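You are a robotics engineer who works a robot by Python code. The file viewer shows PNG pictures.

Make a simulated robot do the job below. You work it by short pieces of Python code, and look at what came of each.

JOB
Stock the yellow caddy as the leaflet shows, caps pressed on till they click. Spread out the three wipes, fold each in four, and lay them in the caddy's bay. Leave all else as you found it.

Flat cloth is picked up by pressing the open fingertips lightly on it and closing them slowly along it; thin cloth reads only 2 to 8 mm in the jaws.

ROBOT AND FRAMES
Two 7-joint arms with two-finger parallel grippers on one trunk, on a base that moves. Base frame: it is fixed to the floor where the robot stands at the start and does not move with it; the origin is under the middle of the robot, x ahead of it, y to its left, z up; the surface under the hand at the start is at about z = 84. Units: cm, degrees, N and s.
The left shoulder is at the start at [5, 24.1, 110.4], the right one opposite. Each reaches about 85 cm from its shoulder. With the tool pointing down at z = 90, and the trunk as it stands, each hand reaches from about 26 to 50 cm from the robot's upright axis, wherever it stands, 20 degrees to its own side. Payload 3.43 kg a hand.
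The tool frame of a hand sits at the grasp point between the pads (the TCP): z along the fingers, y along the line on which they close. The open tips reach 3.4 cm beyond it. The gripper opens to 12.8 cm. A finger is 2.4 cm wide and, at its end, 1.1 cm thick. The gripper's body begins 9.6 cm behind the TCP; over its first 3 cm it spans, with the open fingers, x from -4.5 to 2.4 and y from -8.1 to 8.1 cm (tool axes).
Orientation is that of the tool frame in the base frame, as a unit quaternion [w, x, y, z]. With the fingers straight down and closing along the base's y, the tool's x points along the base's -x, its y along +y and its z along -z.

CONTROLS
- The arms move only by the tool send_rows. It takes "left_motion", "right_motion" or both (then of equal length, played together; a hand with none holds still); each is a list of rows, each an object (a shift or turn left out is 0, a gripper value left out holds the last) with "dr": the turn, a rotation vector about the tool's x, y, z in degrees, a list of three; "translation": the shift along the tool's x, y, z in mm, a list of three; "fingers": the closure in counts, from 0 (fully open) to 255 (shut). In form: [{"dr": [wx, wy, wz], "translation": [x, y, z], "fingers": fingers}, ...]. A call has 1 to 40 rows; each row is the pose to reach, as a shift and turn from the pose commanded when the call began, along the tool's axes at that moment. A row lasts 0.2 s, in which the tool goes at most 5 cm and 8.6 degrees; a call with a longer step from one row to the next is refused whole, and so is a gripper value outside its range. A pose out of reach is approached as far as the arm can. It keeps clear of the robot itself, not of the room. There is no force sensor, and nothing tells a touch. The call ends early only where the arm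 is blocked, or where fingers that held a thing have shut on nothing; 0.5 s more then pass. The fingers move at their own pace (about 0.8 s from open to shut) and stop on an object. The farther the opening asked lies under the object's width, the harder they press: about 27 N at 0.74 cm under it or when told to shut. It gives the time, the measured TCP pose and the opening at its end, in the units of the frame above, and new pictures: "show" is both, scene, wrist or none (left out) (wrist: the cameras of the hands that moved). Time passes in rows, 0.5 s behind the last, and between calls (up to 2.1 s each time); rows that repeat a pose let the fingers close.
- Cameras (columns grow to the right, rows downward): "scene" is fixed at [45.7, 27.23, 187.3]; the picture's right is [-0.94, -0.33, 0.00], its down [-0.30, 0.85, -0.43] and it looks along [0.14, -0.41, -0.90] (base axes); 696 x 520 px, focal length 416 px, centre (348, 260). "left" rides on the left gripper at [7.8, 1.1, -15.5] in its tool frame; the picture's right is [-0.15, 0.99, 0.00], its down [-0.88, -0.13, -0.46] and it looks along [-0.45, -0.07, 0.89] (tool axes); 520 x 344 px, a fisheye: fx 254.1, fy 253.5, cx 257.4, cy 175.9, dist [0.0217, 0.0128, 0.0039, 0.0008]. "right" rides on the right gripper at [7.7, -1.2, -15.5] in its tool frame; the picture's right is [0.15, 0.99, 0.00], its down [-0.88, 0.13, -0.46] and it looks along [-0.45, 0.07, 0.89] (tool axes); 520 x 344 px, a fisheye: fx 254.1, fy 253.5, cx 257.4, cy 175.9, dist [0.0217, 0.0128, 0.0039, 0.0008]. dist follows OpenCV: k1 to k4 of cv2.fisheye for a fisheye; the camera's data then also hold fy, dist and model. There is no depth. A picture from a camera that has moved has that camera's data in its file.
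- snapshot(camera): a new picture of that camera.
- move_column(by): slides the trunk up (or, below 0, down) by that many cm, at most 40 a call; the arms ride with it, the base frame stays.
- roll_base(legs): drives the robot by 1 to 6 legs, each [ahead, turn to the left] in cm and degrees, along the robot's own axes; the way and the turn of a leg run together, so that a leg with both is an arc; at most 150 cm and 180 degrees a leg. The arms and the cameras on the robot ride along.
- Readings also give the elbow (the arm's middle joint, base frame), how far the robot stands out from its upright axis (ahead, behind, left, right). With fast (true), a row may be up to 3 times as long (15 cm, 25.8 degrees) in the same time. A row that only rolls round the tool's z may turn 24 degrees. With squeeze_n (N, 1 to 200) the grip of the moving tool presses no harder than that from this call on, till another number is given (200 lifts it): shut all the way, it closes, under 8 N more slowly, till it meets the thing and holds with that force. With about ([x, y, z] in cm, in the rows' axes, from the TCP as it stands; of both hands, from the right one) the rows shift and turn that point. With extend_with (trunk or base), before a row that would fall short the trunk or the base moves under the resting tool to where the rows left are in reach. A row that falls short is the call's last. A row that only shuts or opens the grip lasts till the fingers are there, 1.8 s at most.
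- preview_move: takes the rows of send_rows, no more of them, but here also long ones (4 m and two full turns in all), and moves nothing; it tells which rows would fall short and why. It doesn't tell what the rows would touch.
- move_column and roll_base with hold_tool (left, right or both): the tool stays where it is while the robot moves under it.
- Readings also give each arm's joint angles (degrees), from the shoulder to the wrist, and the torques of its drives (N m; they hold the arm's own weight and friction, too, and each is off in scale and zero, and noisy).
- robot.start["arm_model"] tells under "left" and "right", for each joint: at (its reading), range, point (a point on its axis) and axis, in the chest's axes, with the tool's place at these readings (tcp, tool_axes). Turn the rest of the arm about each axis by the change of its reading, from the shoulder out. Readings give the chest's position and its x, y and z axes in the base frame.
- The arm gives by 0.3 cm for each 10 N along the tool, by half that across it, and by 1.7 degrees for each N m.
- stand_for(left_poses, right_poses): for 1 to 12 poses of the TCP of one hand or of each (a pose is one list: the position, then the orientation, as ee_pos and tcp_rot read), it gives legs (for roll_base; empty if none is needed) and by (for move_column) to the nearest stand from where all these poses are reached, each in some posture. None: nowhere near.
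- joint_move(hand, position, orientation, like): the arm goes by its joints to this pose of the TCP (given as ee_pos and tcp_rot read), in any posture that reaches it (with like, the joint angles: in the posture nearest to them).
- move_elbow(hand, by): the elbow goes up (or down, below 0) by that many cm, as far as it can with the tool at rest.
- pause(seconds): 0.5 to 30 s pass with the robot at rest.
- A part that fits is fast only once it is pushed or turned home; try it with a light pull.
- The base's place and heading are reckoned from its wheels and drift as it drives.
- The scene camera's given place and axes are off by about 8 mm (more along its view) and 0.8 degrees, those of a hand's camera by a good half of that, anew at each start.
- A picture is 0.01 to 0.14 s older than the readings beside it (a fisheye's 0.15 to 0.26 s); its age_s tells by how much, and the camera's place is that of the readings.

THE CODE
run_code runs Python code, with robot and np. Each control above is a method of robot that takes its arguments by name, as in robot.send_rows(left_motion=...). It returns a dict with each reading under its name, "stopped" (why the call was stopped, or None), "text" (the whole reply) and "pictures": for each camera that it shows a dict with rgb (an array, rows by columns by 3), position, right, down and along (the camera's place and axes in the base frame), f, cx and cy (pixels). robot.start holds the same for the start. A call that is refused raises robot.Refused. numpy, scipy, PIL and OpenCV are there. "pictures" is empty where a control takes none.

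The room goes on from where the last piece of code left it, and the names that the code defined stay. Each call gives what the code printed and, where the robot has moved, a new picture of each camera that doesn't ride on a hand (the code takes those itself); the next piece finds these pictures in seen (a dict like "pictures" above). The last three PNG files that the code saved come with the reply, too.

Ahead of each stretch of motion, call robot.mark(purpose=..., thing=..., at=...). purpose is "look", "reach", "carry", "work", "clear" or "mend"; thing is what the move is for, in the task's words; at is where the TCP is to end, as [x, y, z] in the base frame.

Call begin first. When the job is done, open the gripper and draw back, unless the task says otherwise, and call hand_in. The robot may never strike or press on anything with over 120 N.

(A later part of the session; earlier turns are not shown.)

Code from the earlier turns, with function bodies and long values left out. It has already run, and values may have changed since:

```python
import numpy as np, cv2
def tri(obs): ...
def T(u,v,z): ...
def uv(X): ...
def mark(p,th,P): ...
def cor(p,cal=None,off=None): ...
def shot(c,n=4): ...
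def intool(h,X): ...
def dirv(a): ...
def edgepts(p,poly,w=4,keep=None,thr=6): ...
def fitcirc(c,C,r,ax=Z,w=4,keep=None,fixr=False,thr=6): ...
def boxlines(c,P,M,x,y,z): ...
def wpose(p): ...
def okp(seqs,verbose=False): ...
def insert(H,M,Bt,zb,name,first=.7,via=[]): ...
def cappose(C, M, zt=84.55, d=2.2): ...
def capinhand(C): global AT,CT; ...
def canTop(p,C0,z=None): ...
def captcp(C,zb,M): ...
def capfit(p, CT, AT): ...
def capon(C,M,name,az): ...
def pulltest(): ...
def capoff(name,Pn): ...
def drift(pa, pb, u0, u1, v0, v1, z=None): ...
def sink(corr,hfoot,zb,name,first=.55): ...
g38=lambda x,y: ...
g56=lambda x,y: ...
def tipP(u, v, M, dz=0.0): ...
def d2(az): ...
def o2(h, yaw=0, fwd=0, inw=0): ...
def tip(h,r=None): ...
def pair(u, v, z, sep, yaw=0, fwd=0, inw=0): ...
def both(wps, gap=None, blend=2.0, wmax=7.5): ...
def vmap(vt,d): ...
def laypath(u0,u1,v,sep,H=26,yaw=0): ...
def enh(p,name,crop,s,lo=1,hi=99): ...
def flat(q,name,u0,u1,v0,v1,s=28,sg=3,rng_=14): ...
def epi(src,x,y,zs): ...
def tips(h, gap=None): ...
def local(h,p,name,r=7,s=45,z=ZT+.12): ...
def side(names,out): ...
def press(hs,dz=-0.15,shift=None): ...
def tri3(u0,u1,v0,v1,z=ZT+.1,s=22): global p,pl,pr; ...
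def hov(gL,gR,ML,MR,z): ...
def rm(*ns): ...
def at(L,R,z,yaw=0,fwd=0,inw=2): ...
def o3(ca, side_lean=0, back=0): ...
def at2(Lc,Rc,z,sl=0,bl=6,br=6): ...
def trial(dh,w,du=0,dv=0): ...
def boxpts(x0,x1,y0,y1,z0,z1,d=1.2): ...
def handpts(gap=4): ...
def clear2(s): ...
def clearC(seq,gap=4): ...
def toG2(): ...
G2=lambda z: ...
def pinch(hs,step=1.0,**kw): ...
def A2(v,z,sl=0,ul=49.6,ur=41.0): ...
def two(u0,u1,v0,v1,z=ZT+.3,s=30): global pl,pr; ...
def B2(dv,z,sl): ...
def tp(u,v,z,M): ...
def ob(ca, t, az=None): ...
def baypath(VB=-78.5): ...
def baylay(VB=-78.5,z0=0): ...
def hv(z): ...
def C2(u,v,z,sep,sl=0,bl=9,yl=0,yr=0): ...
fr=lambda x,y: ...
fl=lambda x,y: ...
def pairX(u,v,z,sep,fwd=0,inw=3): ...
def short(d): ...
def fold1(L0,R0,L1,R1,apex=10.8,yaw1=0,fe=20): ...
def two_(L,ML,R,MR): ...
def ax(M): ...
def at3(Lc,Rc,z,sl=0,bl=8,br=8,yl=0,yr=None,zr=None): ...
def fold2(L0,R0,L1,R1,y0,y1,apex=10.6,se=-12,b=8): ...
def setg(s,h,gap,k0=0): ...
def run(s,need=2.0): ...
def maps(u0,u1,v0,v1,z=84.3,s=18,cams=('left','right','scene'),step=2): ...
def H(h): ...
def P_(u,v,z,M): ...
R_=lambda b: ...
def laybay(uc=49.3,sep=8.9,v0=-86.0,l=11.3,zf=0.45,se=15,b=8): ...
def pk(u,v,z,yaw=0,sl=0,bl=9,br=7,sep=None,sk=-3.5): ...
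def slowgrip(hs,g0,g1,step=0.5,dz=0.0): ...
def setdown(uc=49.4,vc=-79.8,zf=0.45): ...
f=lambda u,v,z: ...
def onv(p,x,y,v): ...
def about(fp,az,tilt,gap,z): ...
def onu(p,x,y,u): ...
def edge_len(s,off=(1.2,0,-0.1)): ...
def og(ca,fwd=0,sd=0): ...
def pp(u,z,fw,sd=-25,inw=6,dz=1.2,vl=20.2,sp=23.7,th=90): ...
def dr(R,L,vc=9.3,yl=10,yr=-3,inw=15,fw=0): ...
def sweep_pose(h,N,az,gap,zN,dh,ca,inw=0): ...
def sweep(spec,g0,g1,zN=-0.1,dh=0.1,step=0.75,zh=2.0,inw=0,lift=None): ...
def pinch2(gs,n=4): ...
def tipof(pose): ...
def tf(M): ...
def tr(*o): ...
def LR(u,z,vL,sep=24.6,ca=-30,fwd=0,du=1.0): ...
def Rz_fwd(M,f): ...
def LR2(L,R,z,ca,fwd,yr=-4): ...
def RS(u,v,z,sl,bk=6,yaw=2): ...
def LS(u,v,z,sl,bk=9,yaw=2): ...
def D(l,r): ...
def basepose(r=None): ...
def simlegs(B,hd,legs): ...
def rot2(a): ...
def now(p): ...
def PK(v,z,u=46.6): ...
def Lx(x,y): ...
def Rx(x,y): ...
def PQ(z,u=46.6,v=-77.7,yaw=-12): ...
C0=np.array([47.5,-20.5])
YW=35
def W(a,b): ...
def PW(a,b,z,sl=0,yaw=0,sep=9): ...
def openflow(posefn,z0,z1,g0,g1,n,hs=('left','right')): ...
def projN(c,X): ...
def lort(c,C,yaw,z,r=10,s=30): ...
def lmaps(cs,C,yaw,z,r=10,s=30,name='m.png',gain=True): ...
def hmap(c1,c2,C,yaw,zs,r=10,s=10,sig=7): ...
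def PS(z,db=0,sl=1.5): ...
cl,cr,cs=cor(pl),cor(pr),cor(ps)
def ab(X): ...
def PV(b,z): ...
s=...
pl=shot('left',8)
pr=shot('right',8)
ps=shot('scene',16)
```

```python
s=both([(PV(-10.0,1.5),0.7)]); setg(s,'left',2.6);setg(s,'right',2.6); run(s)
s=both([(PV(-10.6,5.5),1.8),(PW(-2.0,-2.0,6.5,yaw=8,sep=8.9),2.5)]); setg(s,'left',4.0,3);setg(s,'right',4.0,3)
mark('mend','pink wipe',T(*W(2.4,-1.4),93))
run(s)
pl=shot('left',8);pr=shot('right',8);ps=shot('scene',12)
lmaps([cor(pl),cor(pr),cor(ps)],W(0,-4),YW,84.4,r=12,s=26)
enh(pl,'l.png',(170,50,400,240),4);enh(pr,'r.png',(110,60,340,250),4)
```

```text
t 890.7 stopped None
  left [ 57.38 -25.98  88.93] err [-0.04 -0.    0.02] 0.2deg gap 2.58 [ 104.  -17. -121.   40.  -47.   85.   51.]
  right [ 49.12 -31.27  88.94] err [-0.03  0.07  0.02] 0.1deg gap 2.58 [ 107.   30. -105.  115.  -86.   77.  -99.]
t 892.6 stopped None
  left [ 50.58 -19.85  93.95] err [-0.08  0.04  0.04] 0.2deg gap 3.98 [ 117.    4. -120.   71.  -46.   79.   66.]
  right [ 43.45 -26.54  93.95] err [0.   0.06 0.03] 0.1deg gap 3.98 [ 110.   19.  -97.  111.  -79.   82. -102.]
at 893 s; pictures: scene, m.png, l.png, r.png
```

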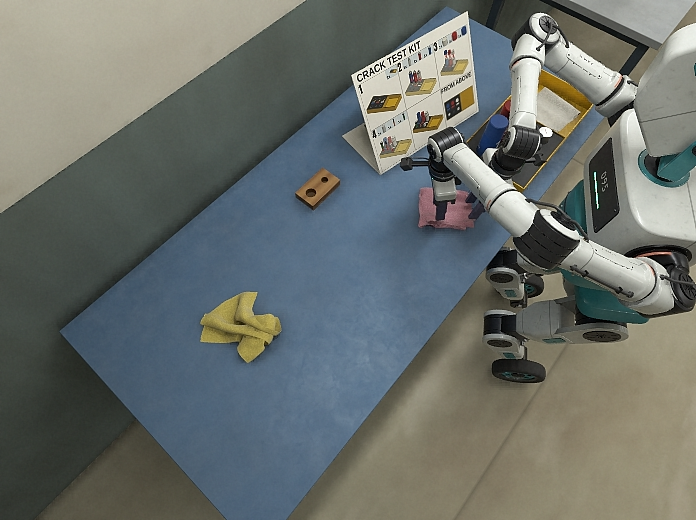

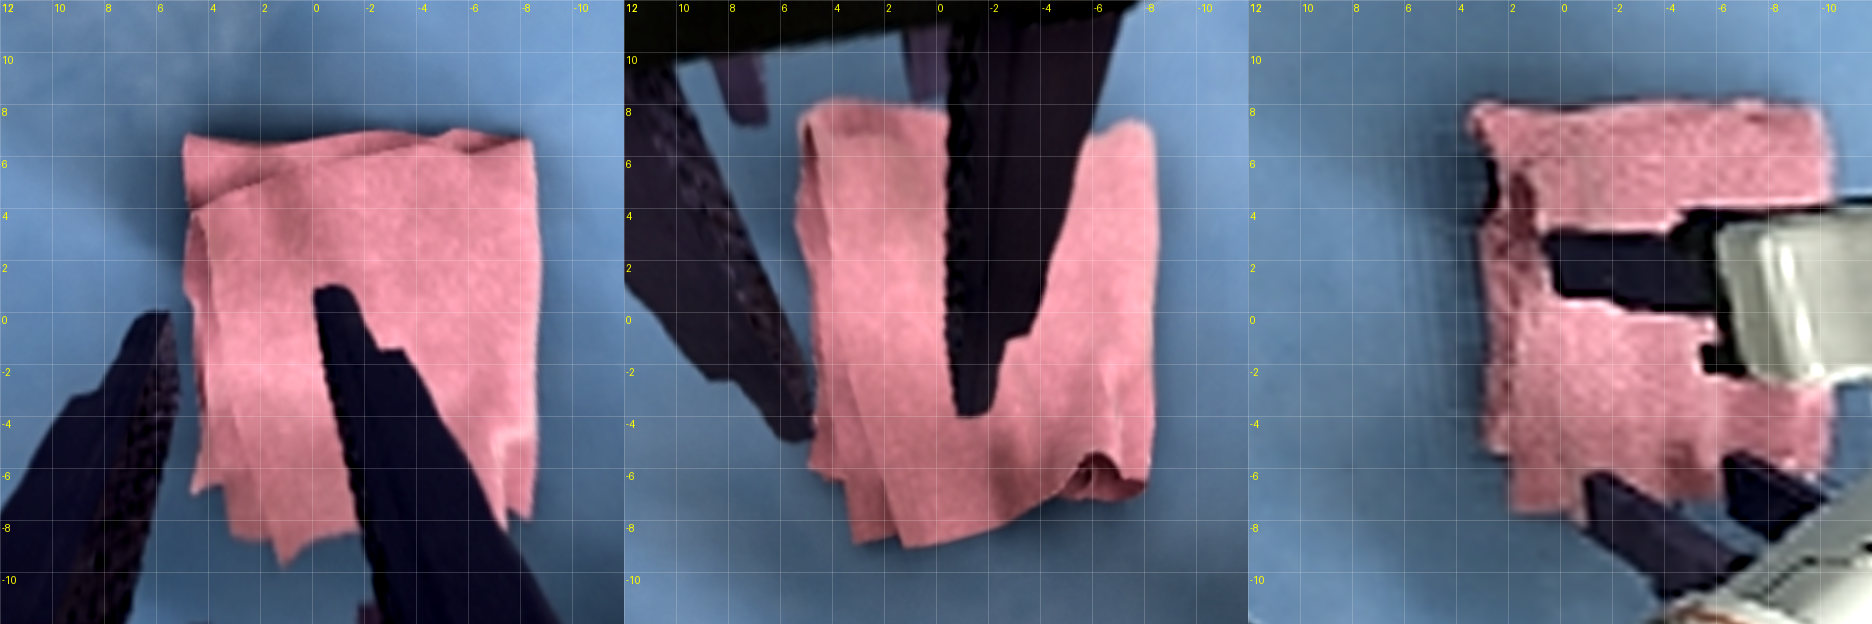

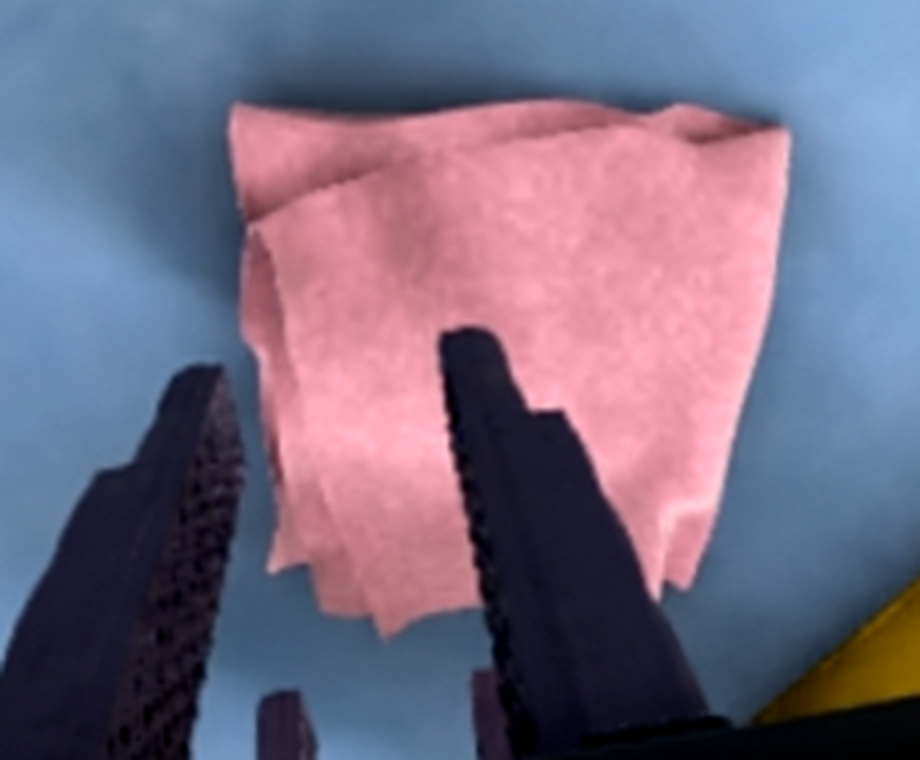

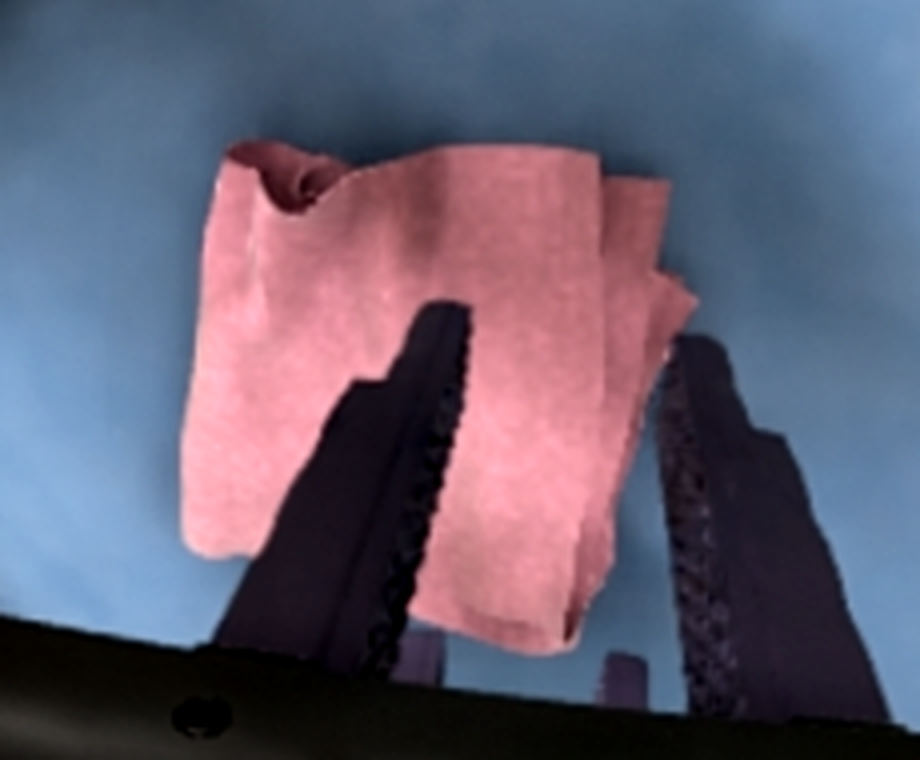

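```python
def LW(a,b,z,sl=0,bk=9,yaw=0): 
    p=W(a,b); return P_(p[0],p[1],z,o3(YW+yaw,sl,bk))
def RW(a,b,z,sl=0,bk=7,yaw=0): 
    p=W(a,b); return P_(p[0],p[1],z,o3(180+YW+yaw,sl,bk))
Lpin=LW(4.6,-9.3,0.08)
s=both([(D(LW(4.6,-9.3,4.0),RW(-4.7,-11.6,4.0)),3.0),(D(Lpin,RW(-4.7,-11.6,0.62)),1.3)],blend=1.0)
setg(s,'left',2.0);setg(s,'right',0)
print(clear2(s))
mark('work','pink wipe',T(*W(-4,1.5),88))
run(s)
s=both([(D(Lpin,RW(-4.7,-7,0.58)),1.0),(D(Lpin,RW(-4.2,1.6,0.55)),1.1),(D(Lpin,RW(-4.2,1.8,4.5)),1.8)],blend=0.8)
run(s)
pl=shot('left',8);pr=shot('right',8);ps=shot('scene',12)
lmaps([cor(pl),cor(pr),cor(ps)],W(0,-4),YW,84.4,r=12,s=26)
```

```text
[3.  3.1 3.3 3.4 3.4 3.4 3.4 3.4]
t 894.7 stopped None
  left [ 57.05 -25.06  87.8 ] err [0.01 0.12 0.31] 0.4deg gap 1.96 [ 103.  -14. -120.   43.  -49.   83.   54.]
  right [ 49.97 -32.94  88.01] err [ 0.01 -0.   -0.03] 0.3deg gap 0.0 [ 105.   34. -105.  117.  -89.   77. -102.]
   16 right hand would fall short: row 15, 16 (row 15: the arm would meet the other arm; short by 0.8 cm and 0.0 degrees; the last pose is in reach with the trunk moved by 5.0 
NOT RUN False 3.3
at 895 s; pictures: scene, m.png
```

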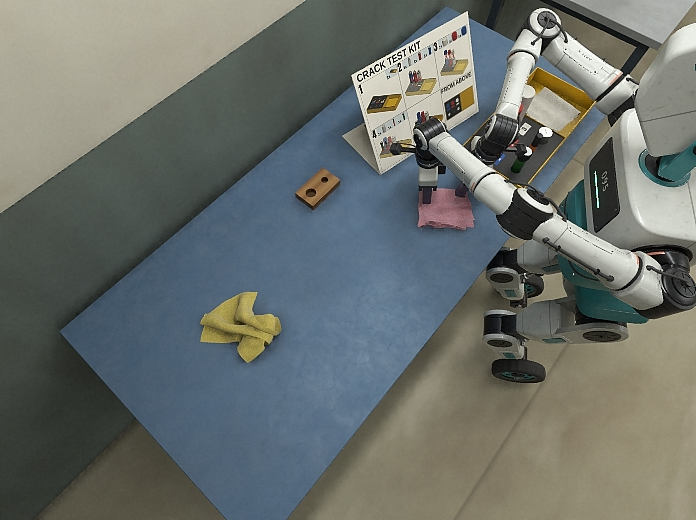

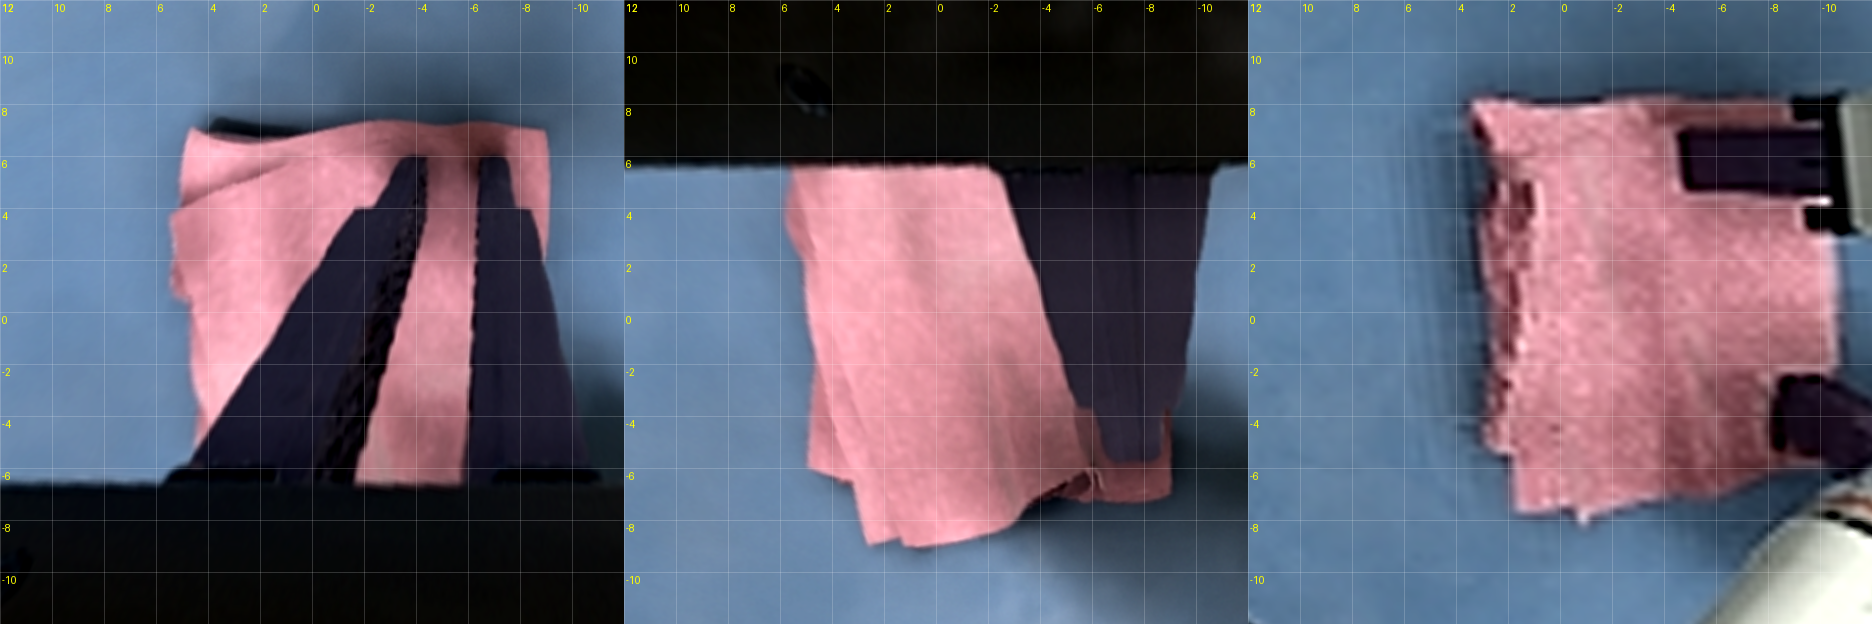

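```python
s=both([(D(Lpin,RW(-4.7,-7,0.62,4)),1.0),(D(Lpin,RW(-4.2,1.6,0.66,14)),1.1),(D(Lpin,RW(-4.2,1.6,4.5,16)),1.8)],blend=0.8)
run(s)
pl=shot('left',8);pr=shot('right',8);ps=shot('scene',12)
lmaps([cor(pl),cor(pr),cor(ps)],W(0,-4),YW,84.4,r=12,s=26)
```

```text
t 898.3 stopped None
  left [ 57.06 -25.11  87.79] err [0.02 0.07 0.3 ] 0.4deg gap 1.99 [ 103.  -14. -120.   44.  -49.   83.   54.]
  right [ 42.74 -22.75  91.75] err [-0.06  0.    0.02] 0.4deg gap 0.0 [105.  22. -98. 118. -95.  68. -86.]
at 898 s; pictures: scene, m.png
```

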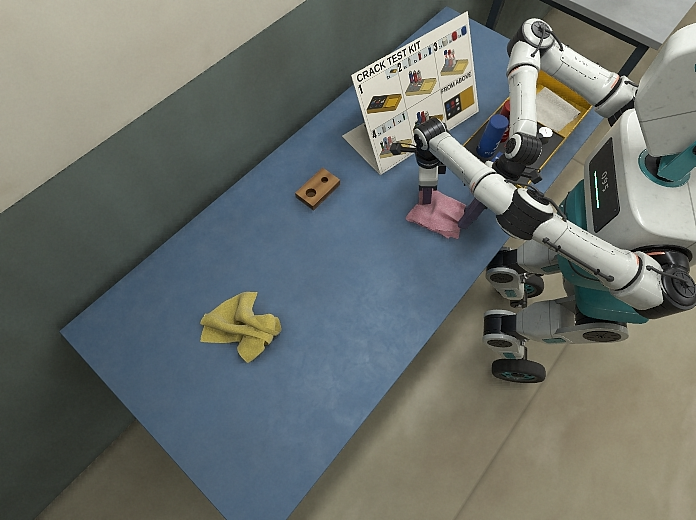

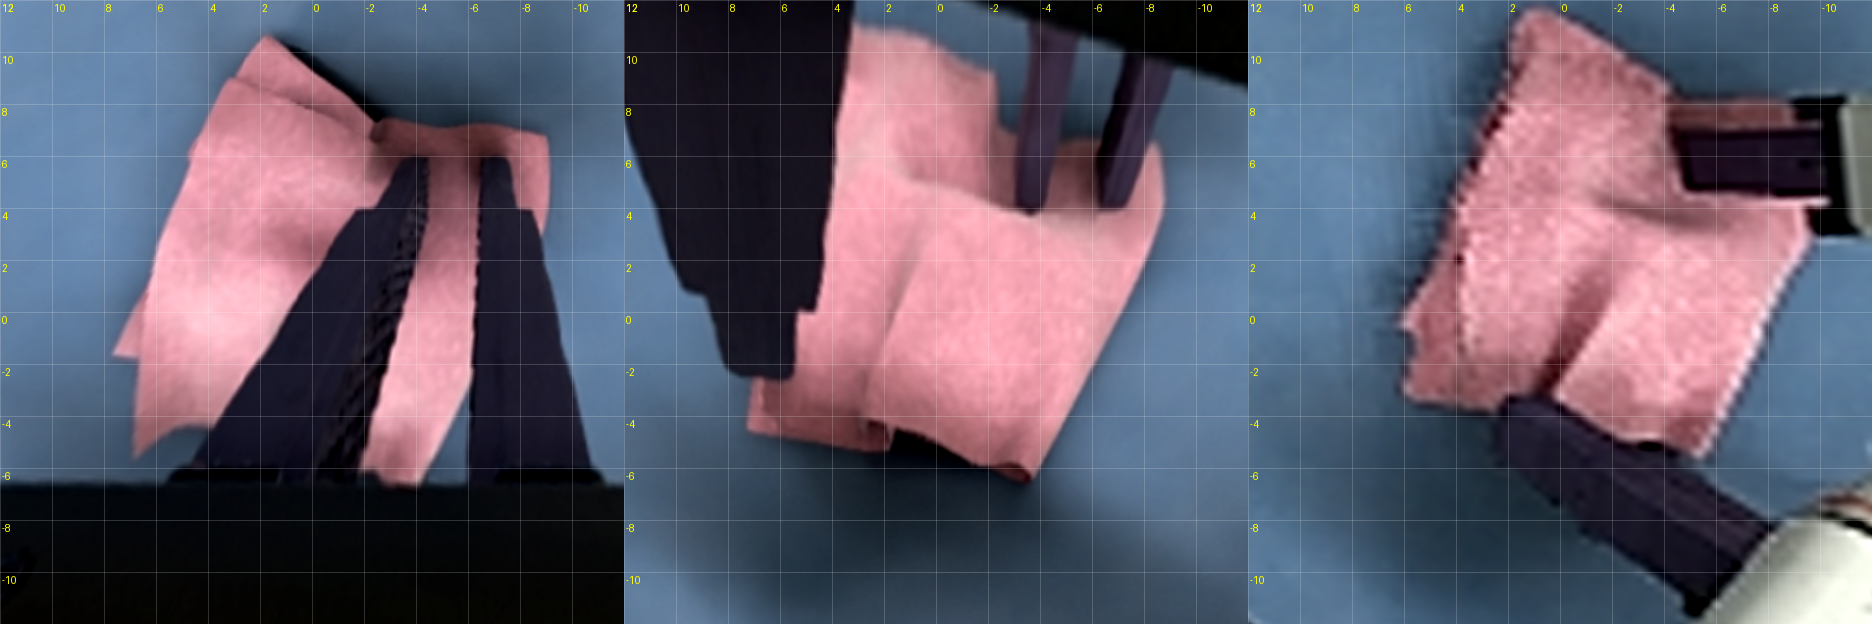

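```python
mark('mend','pink wipe',T(*W(7,-3),94))
s=both([(D(LW(4.6,-9.3,3.5),RW(-4.0,0,5.5,12)),2.0),(PW(2.5,-1.5,7.5,yaw=-8,sep=9.0),2.5)]); setg(s,'left',5.0,2);setg(s,'right',5.0,2)
print(clear2(s))
run(s)
pl=shot('left',8);pr=shot('right',8);ps=shot('scene',12)
lmaps([cor(pl),cor(pr),cor(ps)],W(2,-4),YW,84.4,r=12,s=26)
enh(pl,'l.png',(150,50,400,240),4);enh(pr,'r.png',(110,60,360,250),4)
```

```text
[5.6 5.2 4.9 4.7 4.1 3.3 3. ]
t 900.1 stopped None
  left [ 54.85 -17.98  94.95] err [-0.04  0.03  0.04] 0.3deg gap 4.98 [ 111.   -4. -117.   50.  -50.   90.   43.]
  right [ 45.94 -22.51  94.9 ] err [-0.09  0.02 -0.02] 0.1deg gap 5.01 [109.  12. -97.  98. -79.  84. -93.]
at 900 s; pictures: scene, m.png, l.png, r.png
```

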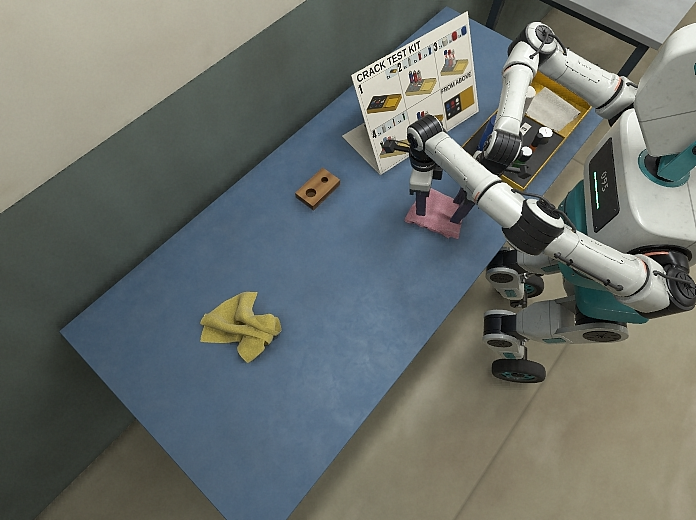

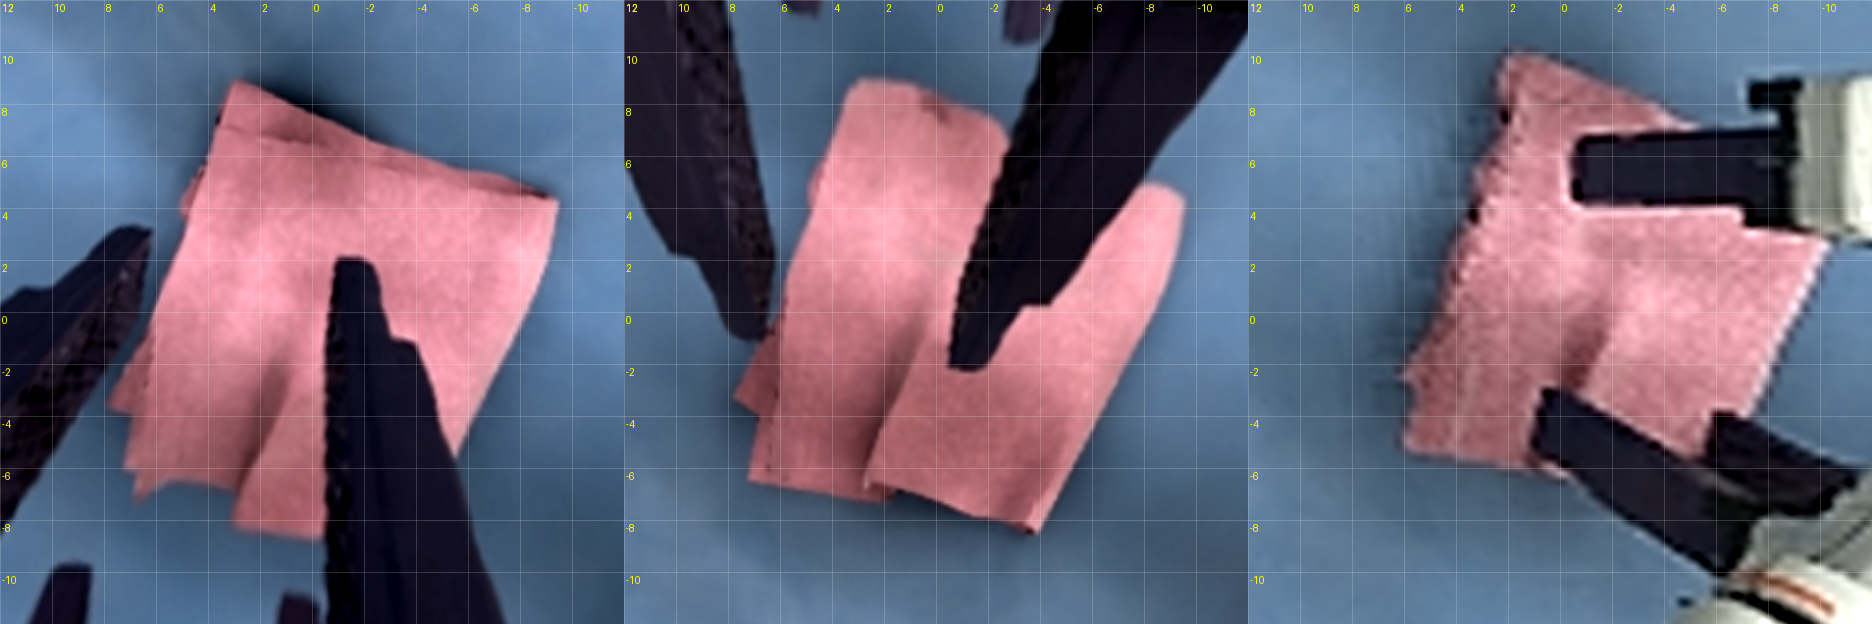

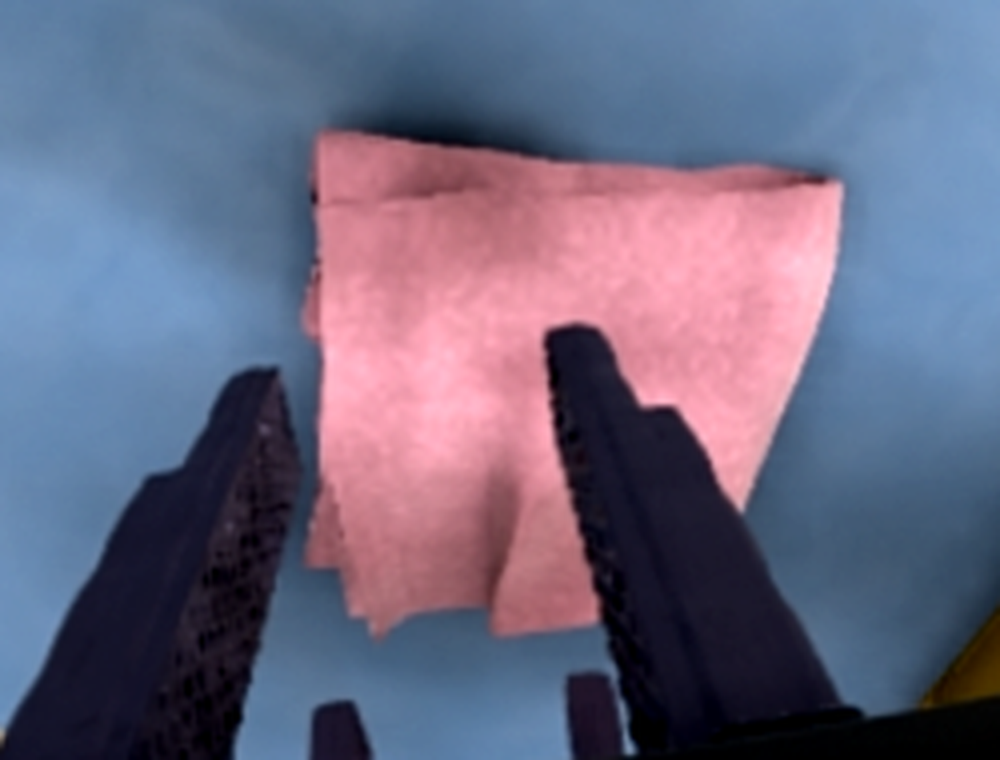

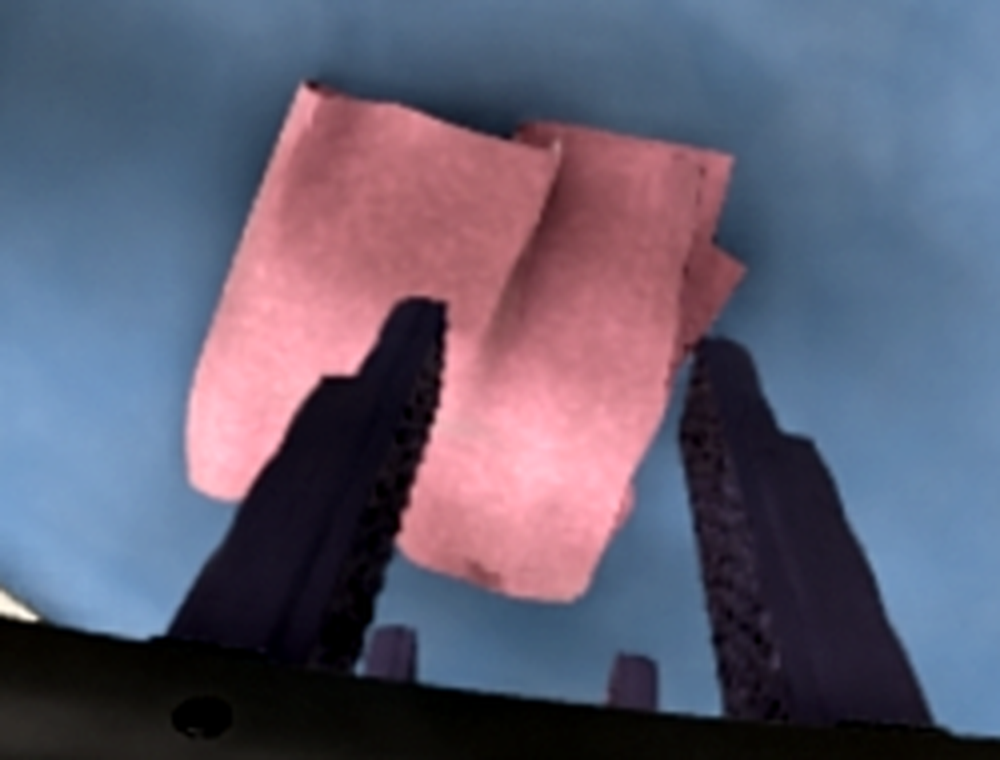

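```python
ps=shot('scene',24)
enh(ps,'s.png',(398,182,473,247),14)
cl,cr,cs=cor(pl),cor(pr),cor(ps)
def ab2(X,o=(2,-4)): return ab(X)-np.array([o[0],o[1],0])
def Lx(x,y): return (cl,150+x/4,50+y/4)
def Rx(x,y): return (cr,110+x/4,60+y/4)
for n,o in [('top far corner',[Lx(320,208),Rx(575,600)]),('bot far corner',[Lx(318,132),Rx(575,600)]),('pleat peak',[Lx(494,635),Rx(558,145)]),('top near corner',[Lx(378,637),Rx(700,155)]),('2nd near corner',[Lx(350,615),Rx(733,157)]),('bot near',[Lx(307,566),Rx(745,268)]),('bump',[Lx(305,320),Rx(634,497)]),('far right',[Lx(840,183),Rx(195,485)])]:
    X=tri(o); print(n,ab2(X[0]),X[1])
```

```text
top far corner [7.5 3.2 2. ] [0.03, 0.03]
bot far corner [8.9 3.  0.4] [0.09, 0.09]
pleat peak [-7.   2.8  1.7] [0.03, 0.03]
top near corner [-6.6  6.4  1. ] [0.03, 0.03]
2nd near corner [-6.3  7.3  0. ] [0.01, 0.01]
bot near [-3.4  7.7  0.7] [0.05, 0.05]
bump [4.3 4.9 0.7] [0.05, 0.05]
far right [ 4.3 -9.3  0.5] [0.07, 0.07]
at 900 s; pictures: s.png
```

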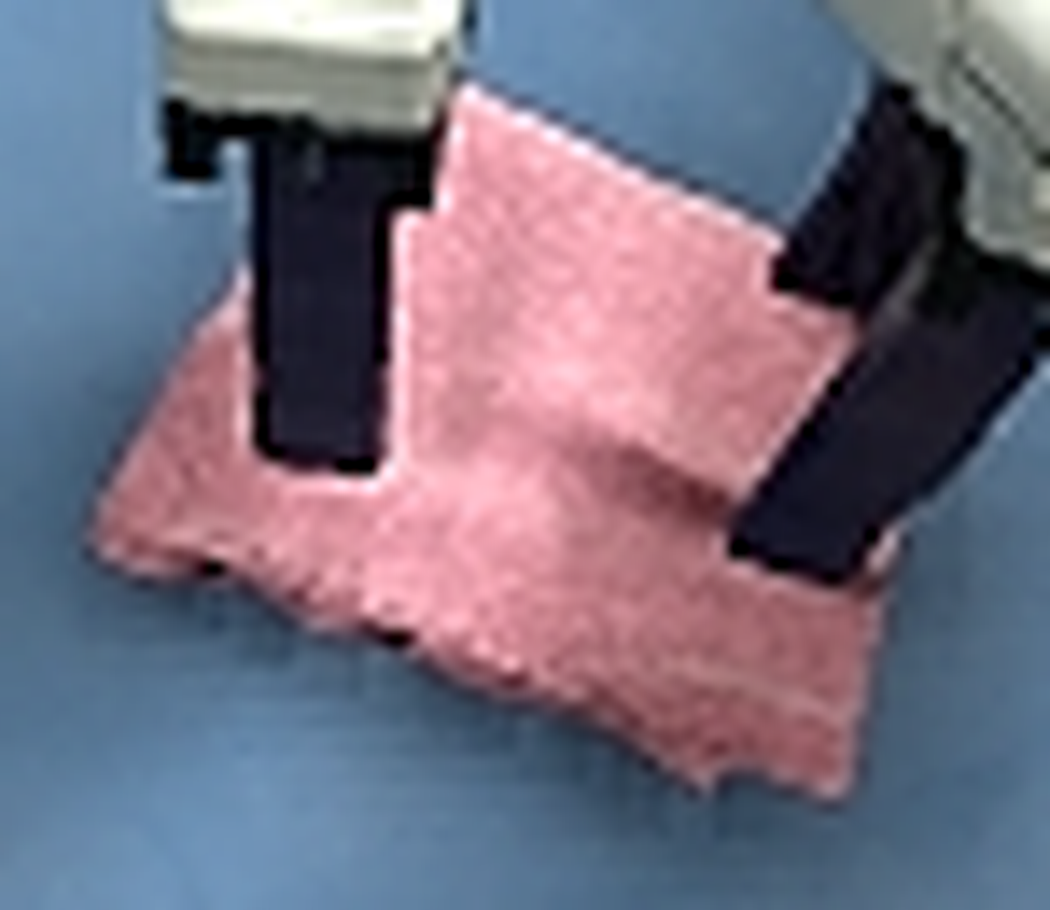

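```python
def EP(zl,zr): return D(LW(7.32,-1.82,zl,0,6,-16.5),RW(-3.58,1.52,zr,0,6,-16.5))
s=both([(EP(4.5,4.0),2.0),(EP(2.8,2.3),1.2)]); setg(s,'left',4.0);setg(s,'right',3.4)
print(clear2(s))
mark('reach','pink wipe',T(*W(7.3,-1.8),88.3))
run(s)
pl=shot('left',6);pr=shot('right',6)
local('left',pl,'l.png',r=6,s=55,z=85.4);local('right',pr,'r.png',r=6,s=55,z=84.4)
```

```text
[3.1 3.2 3.4 3.5 3.6 3.6]
t 901.7 stopped None
  left [ 54.85 -17.71  90.16] err [-0.03 -0.03 -0.07] 0.3deg gap 3.98 [ 108.   -2. -118.   57.  -55.   83.   38.]
  right [ 43.34 -21.41  89.69] err [-0.02  0.01 -0.04] 0.2deg gap 3.42 [ 106.    7. -102.   98.  -81.   80.  -80.]
at 902 s; pictures: scene, l.png, r.png
```

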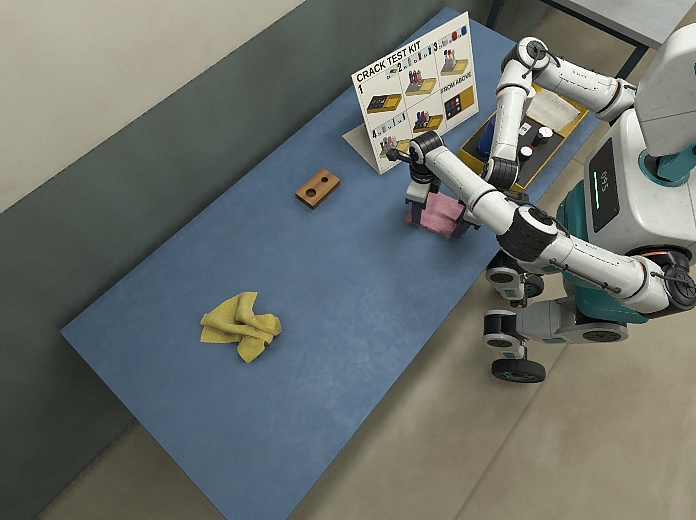

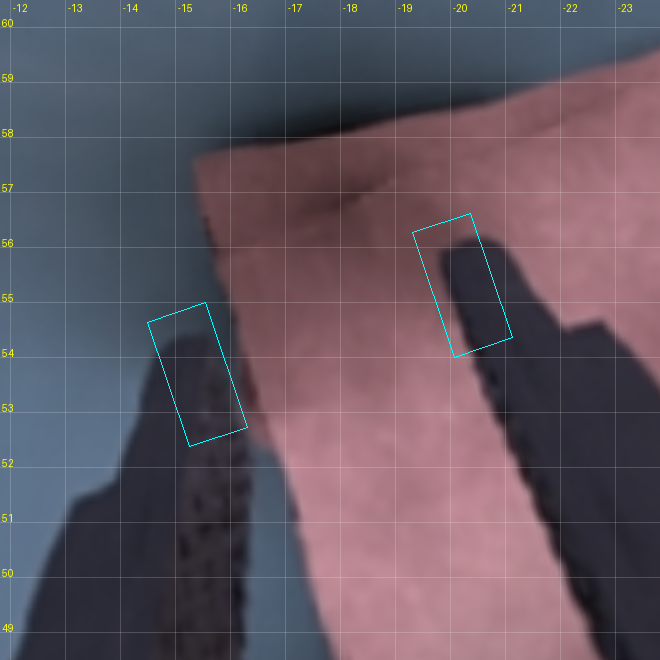

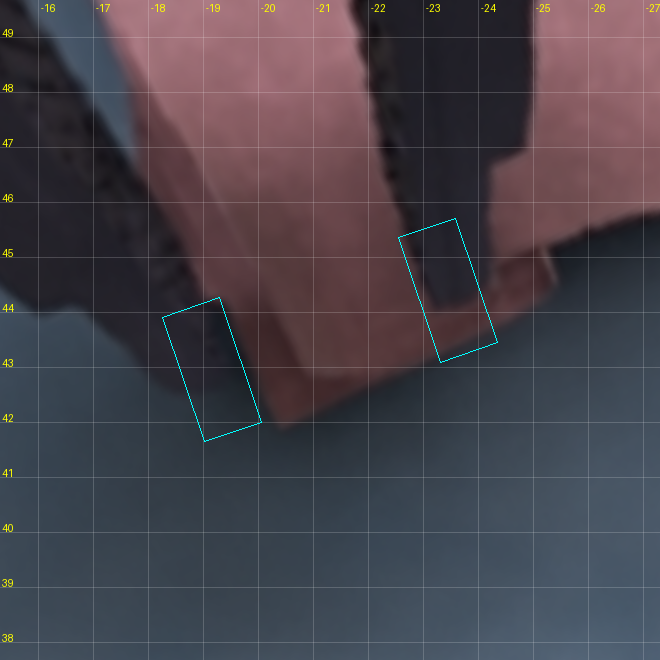

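```python
def EP(zl,zr,db=0): return D(LW(7.32,-1.82+db,zl,0,6,-16.5),RW(-3.35,1.45+db,zr,0,6,-16.5))
s=both([(EP(0.9,0.15),1.0)]); run(s)
s=openflow(lambda z:EP(0.85,z),0.15,0.1,{'left':4.0,'right':3.4},0.0,4)
for h in s: s[h]+= [(s[h][-1][0],s[h][-1][1],255)]
run(s)
mark('mend','pink wipe',T(*W(6.7,-4),93))
s=both([(EP(2.5,2.0,-0.3),0.8),(D(LW(6.7,-4.0,6.5,0,6,-16.5),RW(-3.97,-0.73,6.5,0,6,-16.5)),1.5)]); run(s)
pl=shot('left',6);pr=shot('right',6);ps=shot('scene',12)
enh(pl,'l.png',(150,50,400,240),4);enh(pr,'r.png',(110,60,360,250),4);enh(ps,'s.png',(398,172,483,247),12)
```

```text
t 902.8 stopped None
  left [ 54.84 -17.7   88.35] err [-0.03 -0.02  0.02] 0.3deg gap 3.98 [ 106.   -2. -119.   57.  -56.   81.   39.]
  right [ 43.54 -21.33  87.7 ] err [-0.04  0.01  0.12] 0.2deg gap 3.42 [ 104.    7. -103.   98.  -84.   78.  -79.]
t 905.4 stopped None
  left [ 54.85 -17.73  88.55] err [-0.02 -0.05  0.27] 0.3deg gap 0.48 [ 106.   -2. -119.   57.  -56.   81.   39.]
  right [ 43.56 -21.36  87.68] err [-0.03 -0.02  0.15] 0.3deg gap 0.17 [ 104.    7. -103.   98.  -84.   78.  -79.]
t 907.5 stopped None
  left [ 55.6  -19.85  93.96] err [-0.02 -0.03  0.03] 0.3deg gap 0.45 [ 110.   -5. -115.   52.  -54.   87.   39.]
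  right [ 44.3  -23.46  93.93] err [-0.03  0.03 -0.  ] 0.2deg gap 0.17 [110.  12. -98. 101. -78.  84. -81.]
at 908 s; pictures: scene, l.png, r.png, s.png
```

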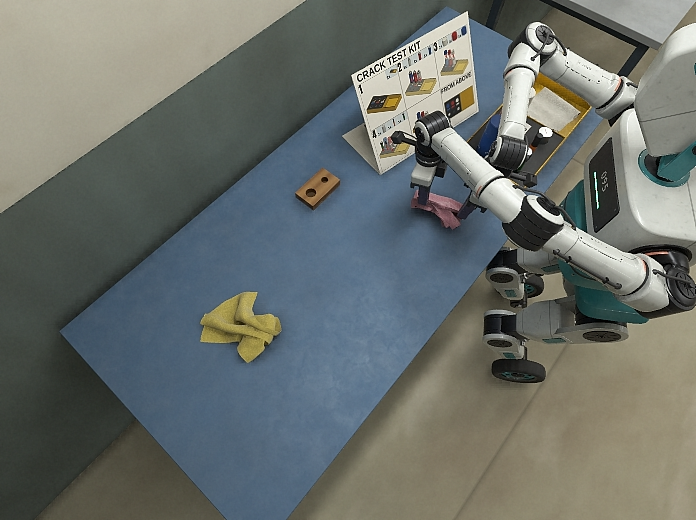

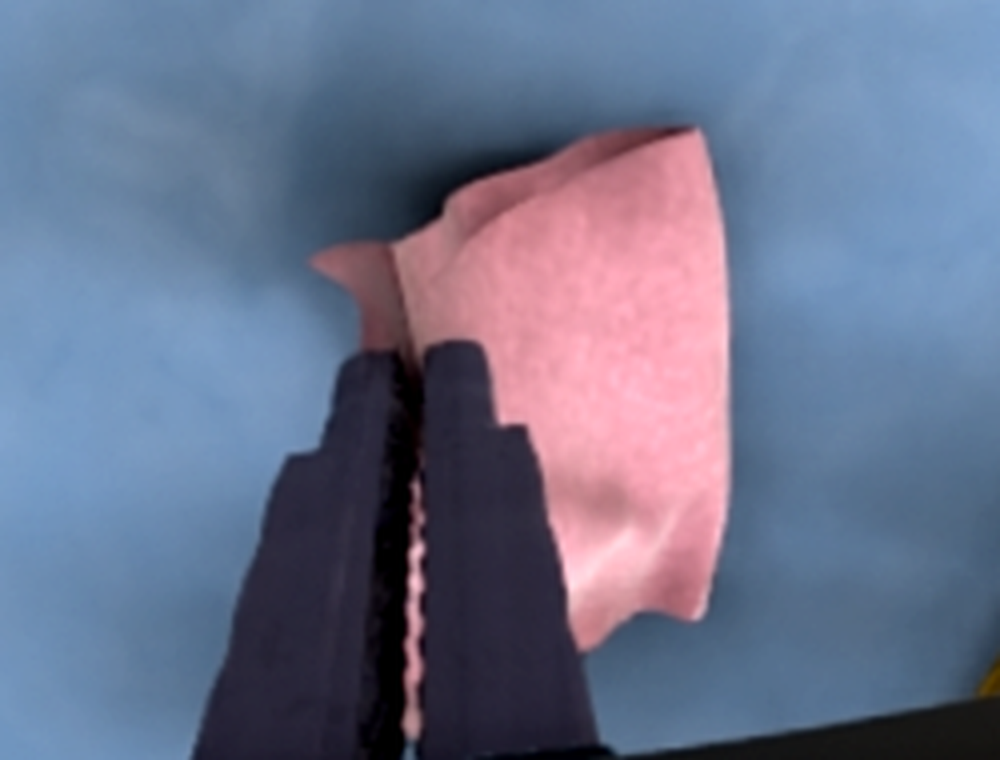

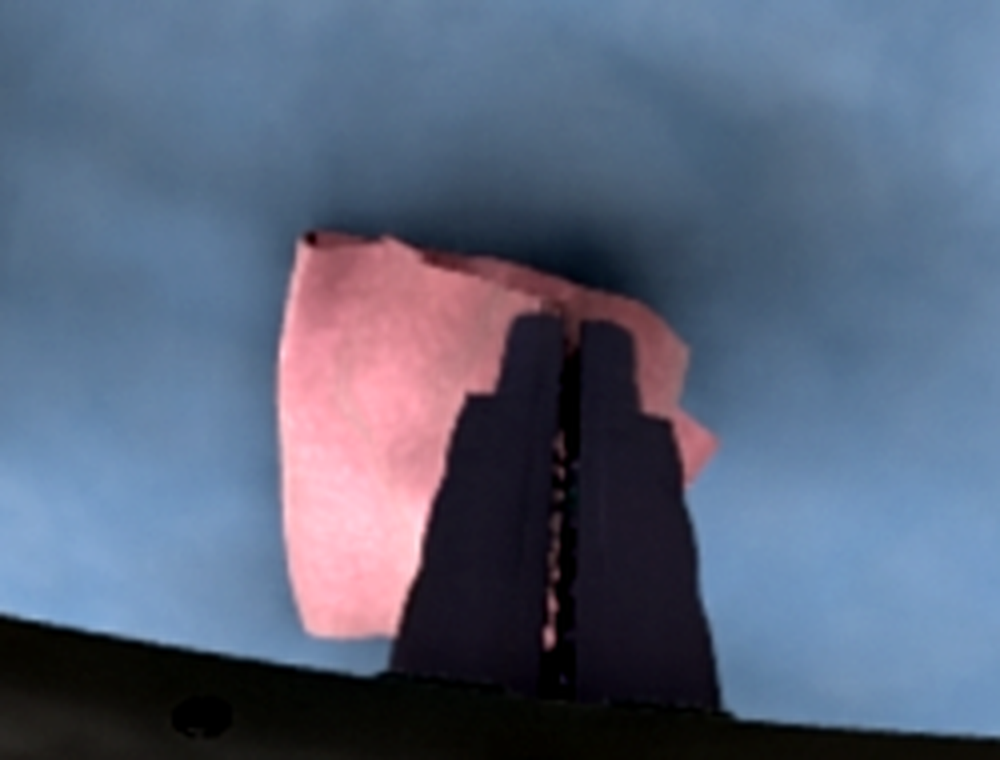

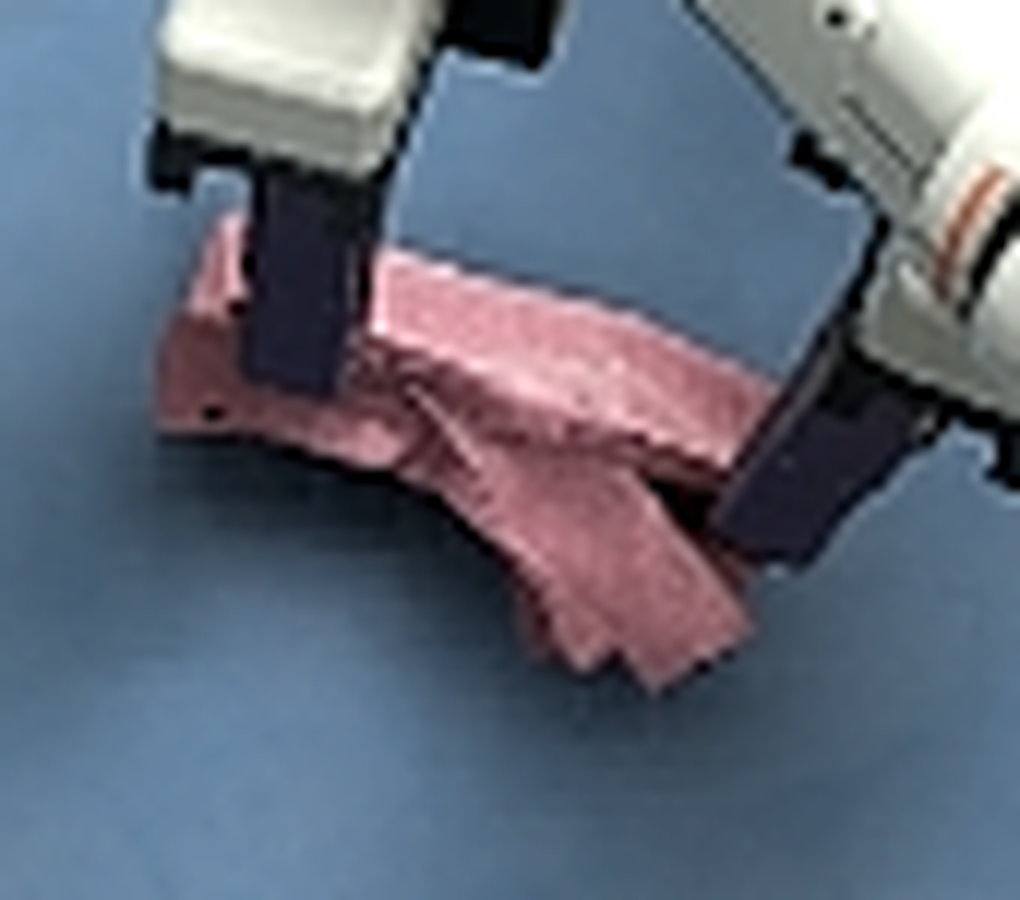

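```python
nrm=np.array([0.285,0.959])
def EQ(d,z,dr=0): 
    l=np.array([7.32,-1.82])+nrm*d; r=np.array([-3.35,1.45])+nrm*(d+dr)
    return D(LW(l[0],l[1],z,0,6,-16.5),RW(r[0],r[1],z,0,6,-16.5))
s=both([(EQ(0.5,4.0),1.5),(EQ(3.5,1.6),1.2),(EQ(5.0,1.3),0.8)]); print(clear2(s)); run(s)
pl=shot('left',6);pr=shot('right',6);ps=shot('scene',12)
lmaps([cor(pl),cor(pr),cor(ps)],W(2,0),YW,84.4,r=12,s=26)
```

```text
[3.3 3.3 3.3 3.3 3.3 3.3 3.3 3.3 3.3 3.3]
t 910.2 stopped None
  left [ 53.3  -12.94  88.76] err [ 0.01 -0.01  0.03] 0.3deg gap 0.45 [ 108.    5. -120.   61.  -56.   80.   35.]
  right [ 41.98 -16.6   88.7 ] err [-0.03  0.   -0.03] 0.2deg gap 0.17 [ 104.   -2. -102.   87.  -81.   80.  -82.]
at 910 s; pictures: scene, m.png
```

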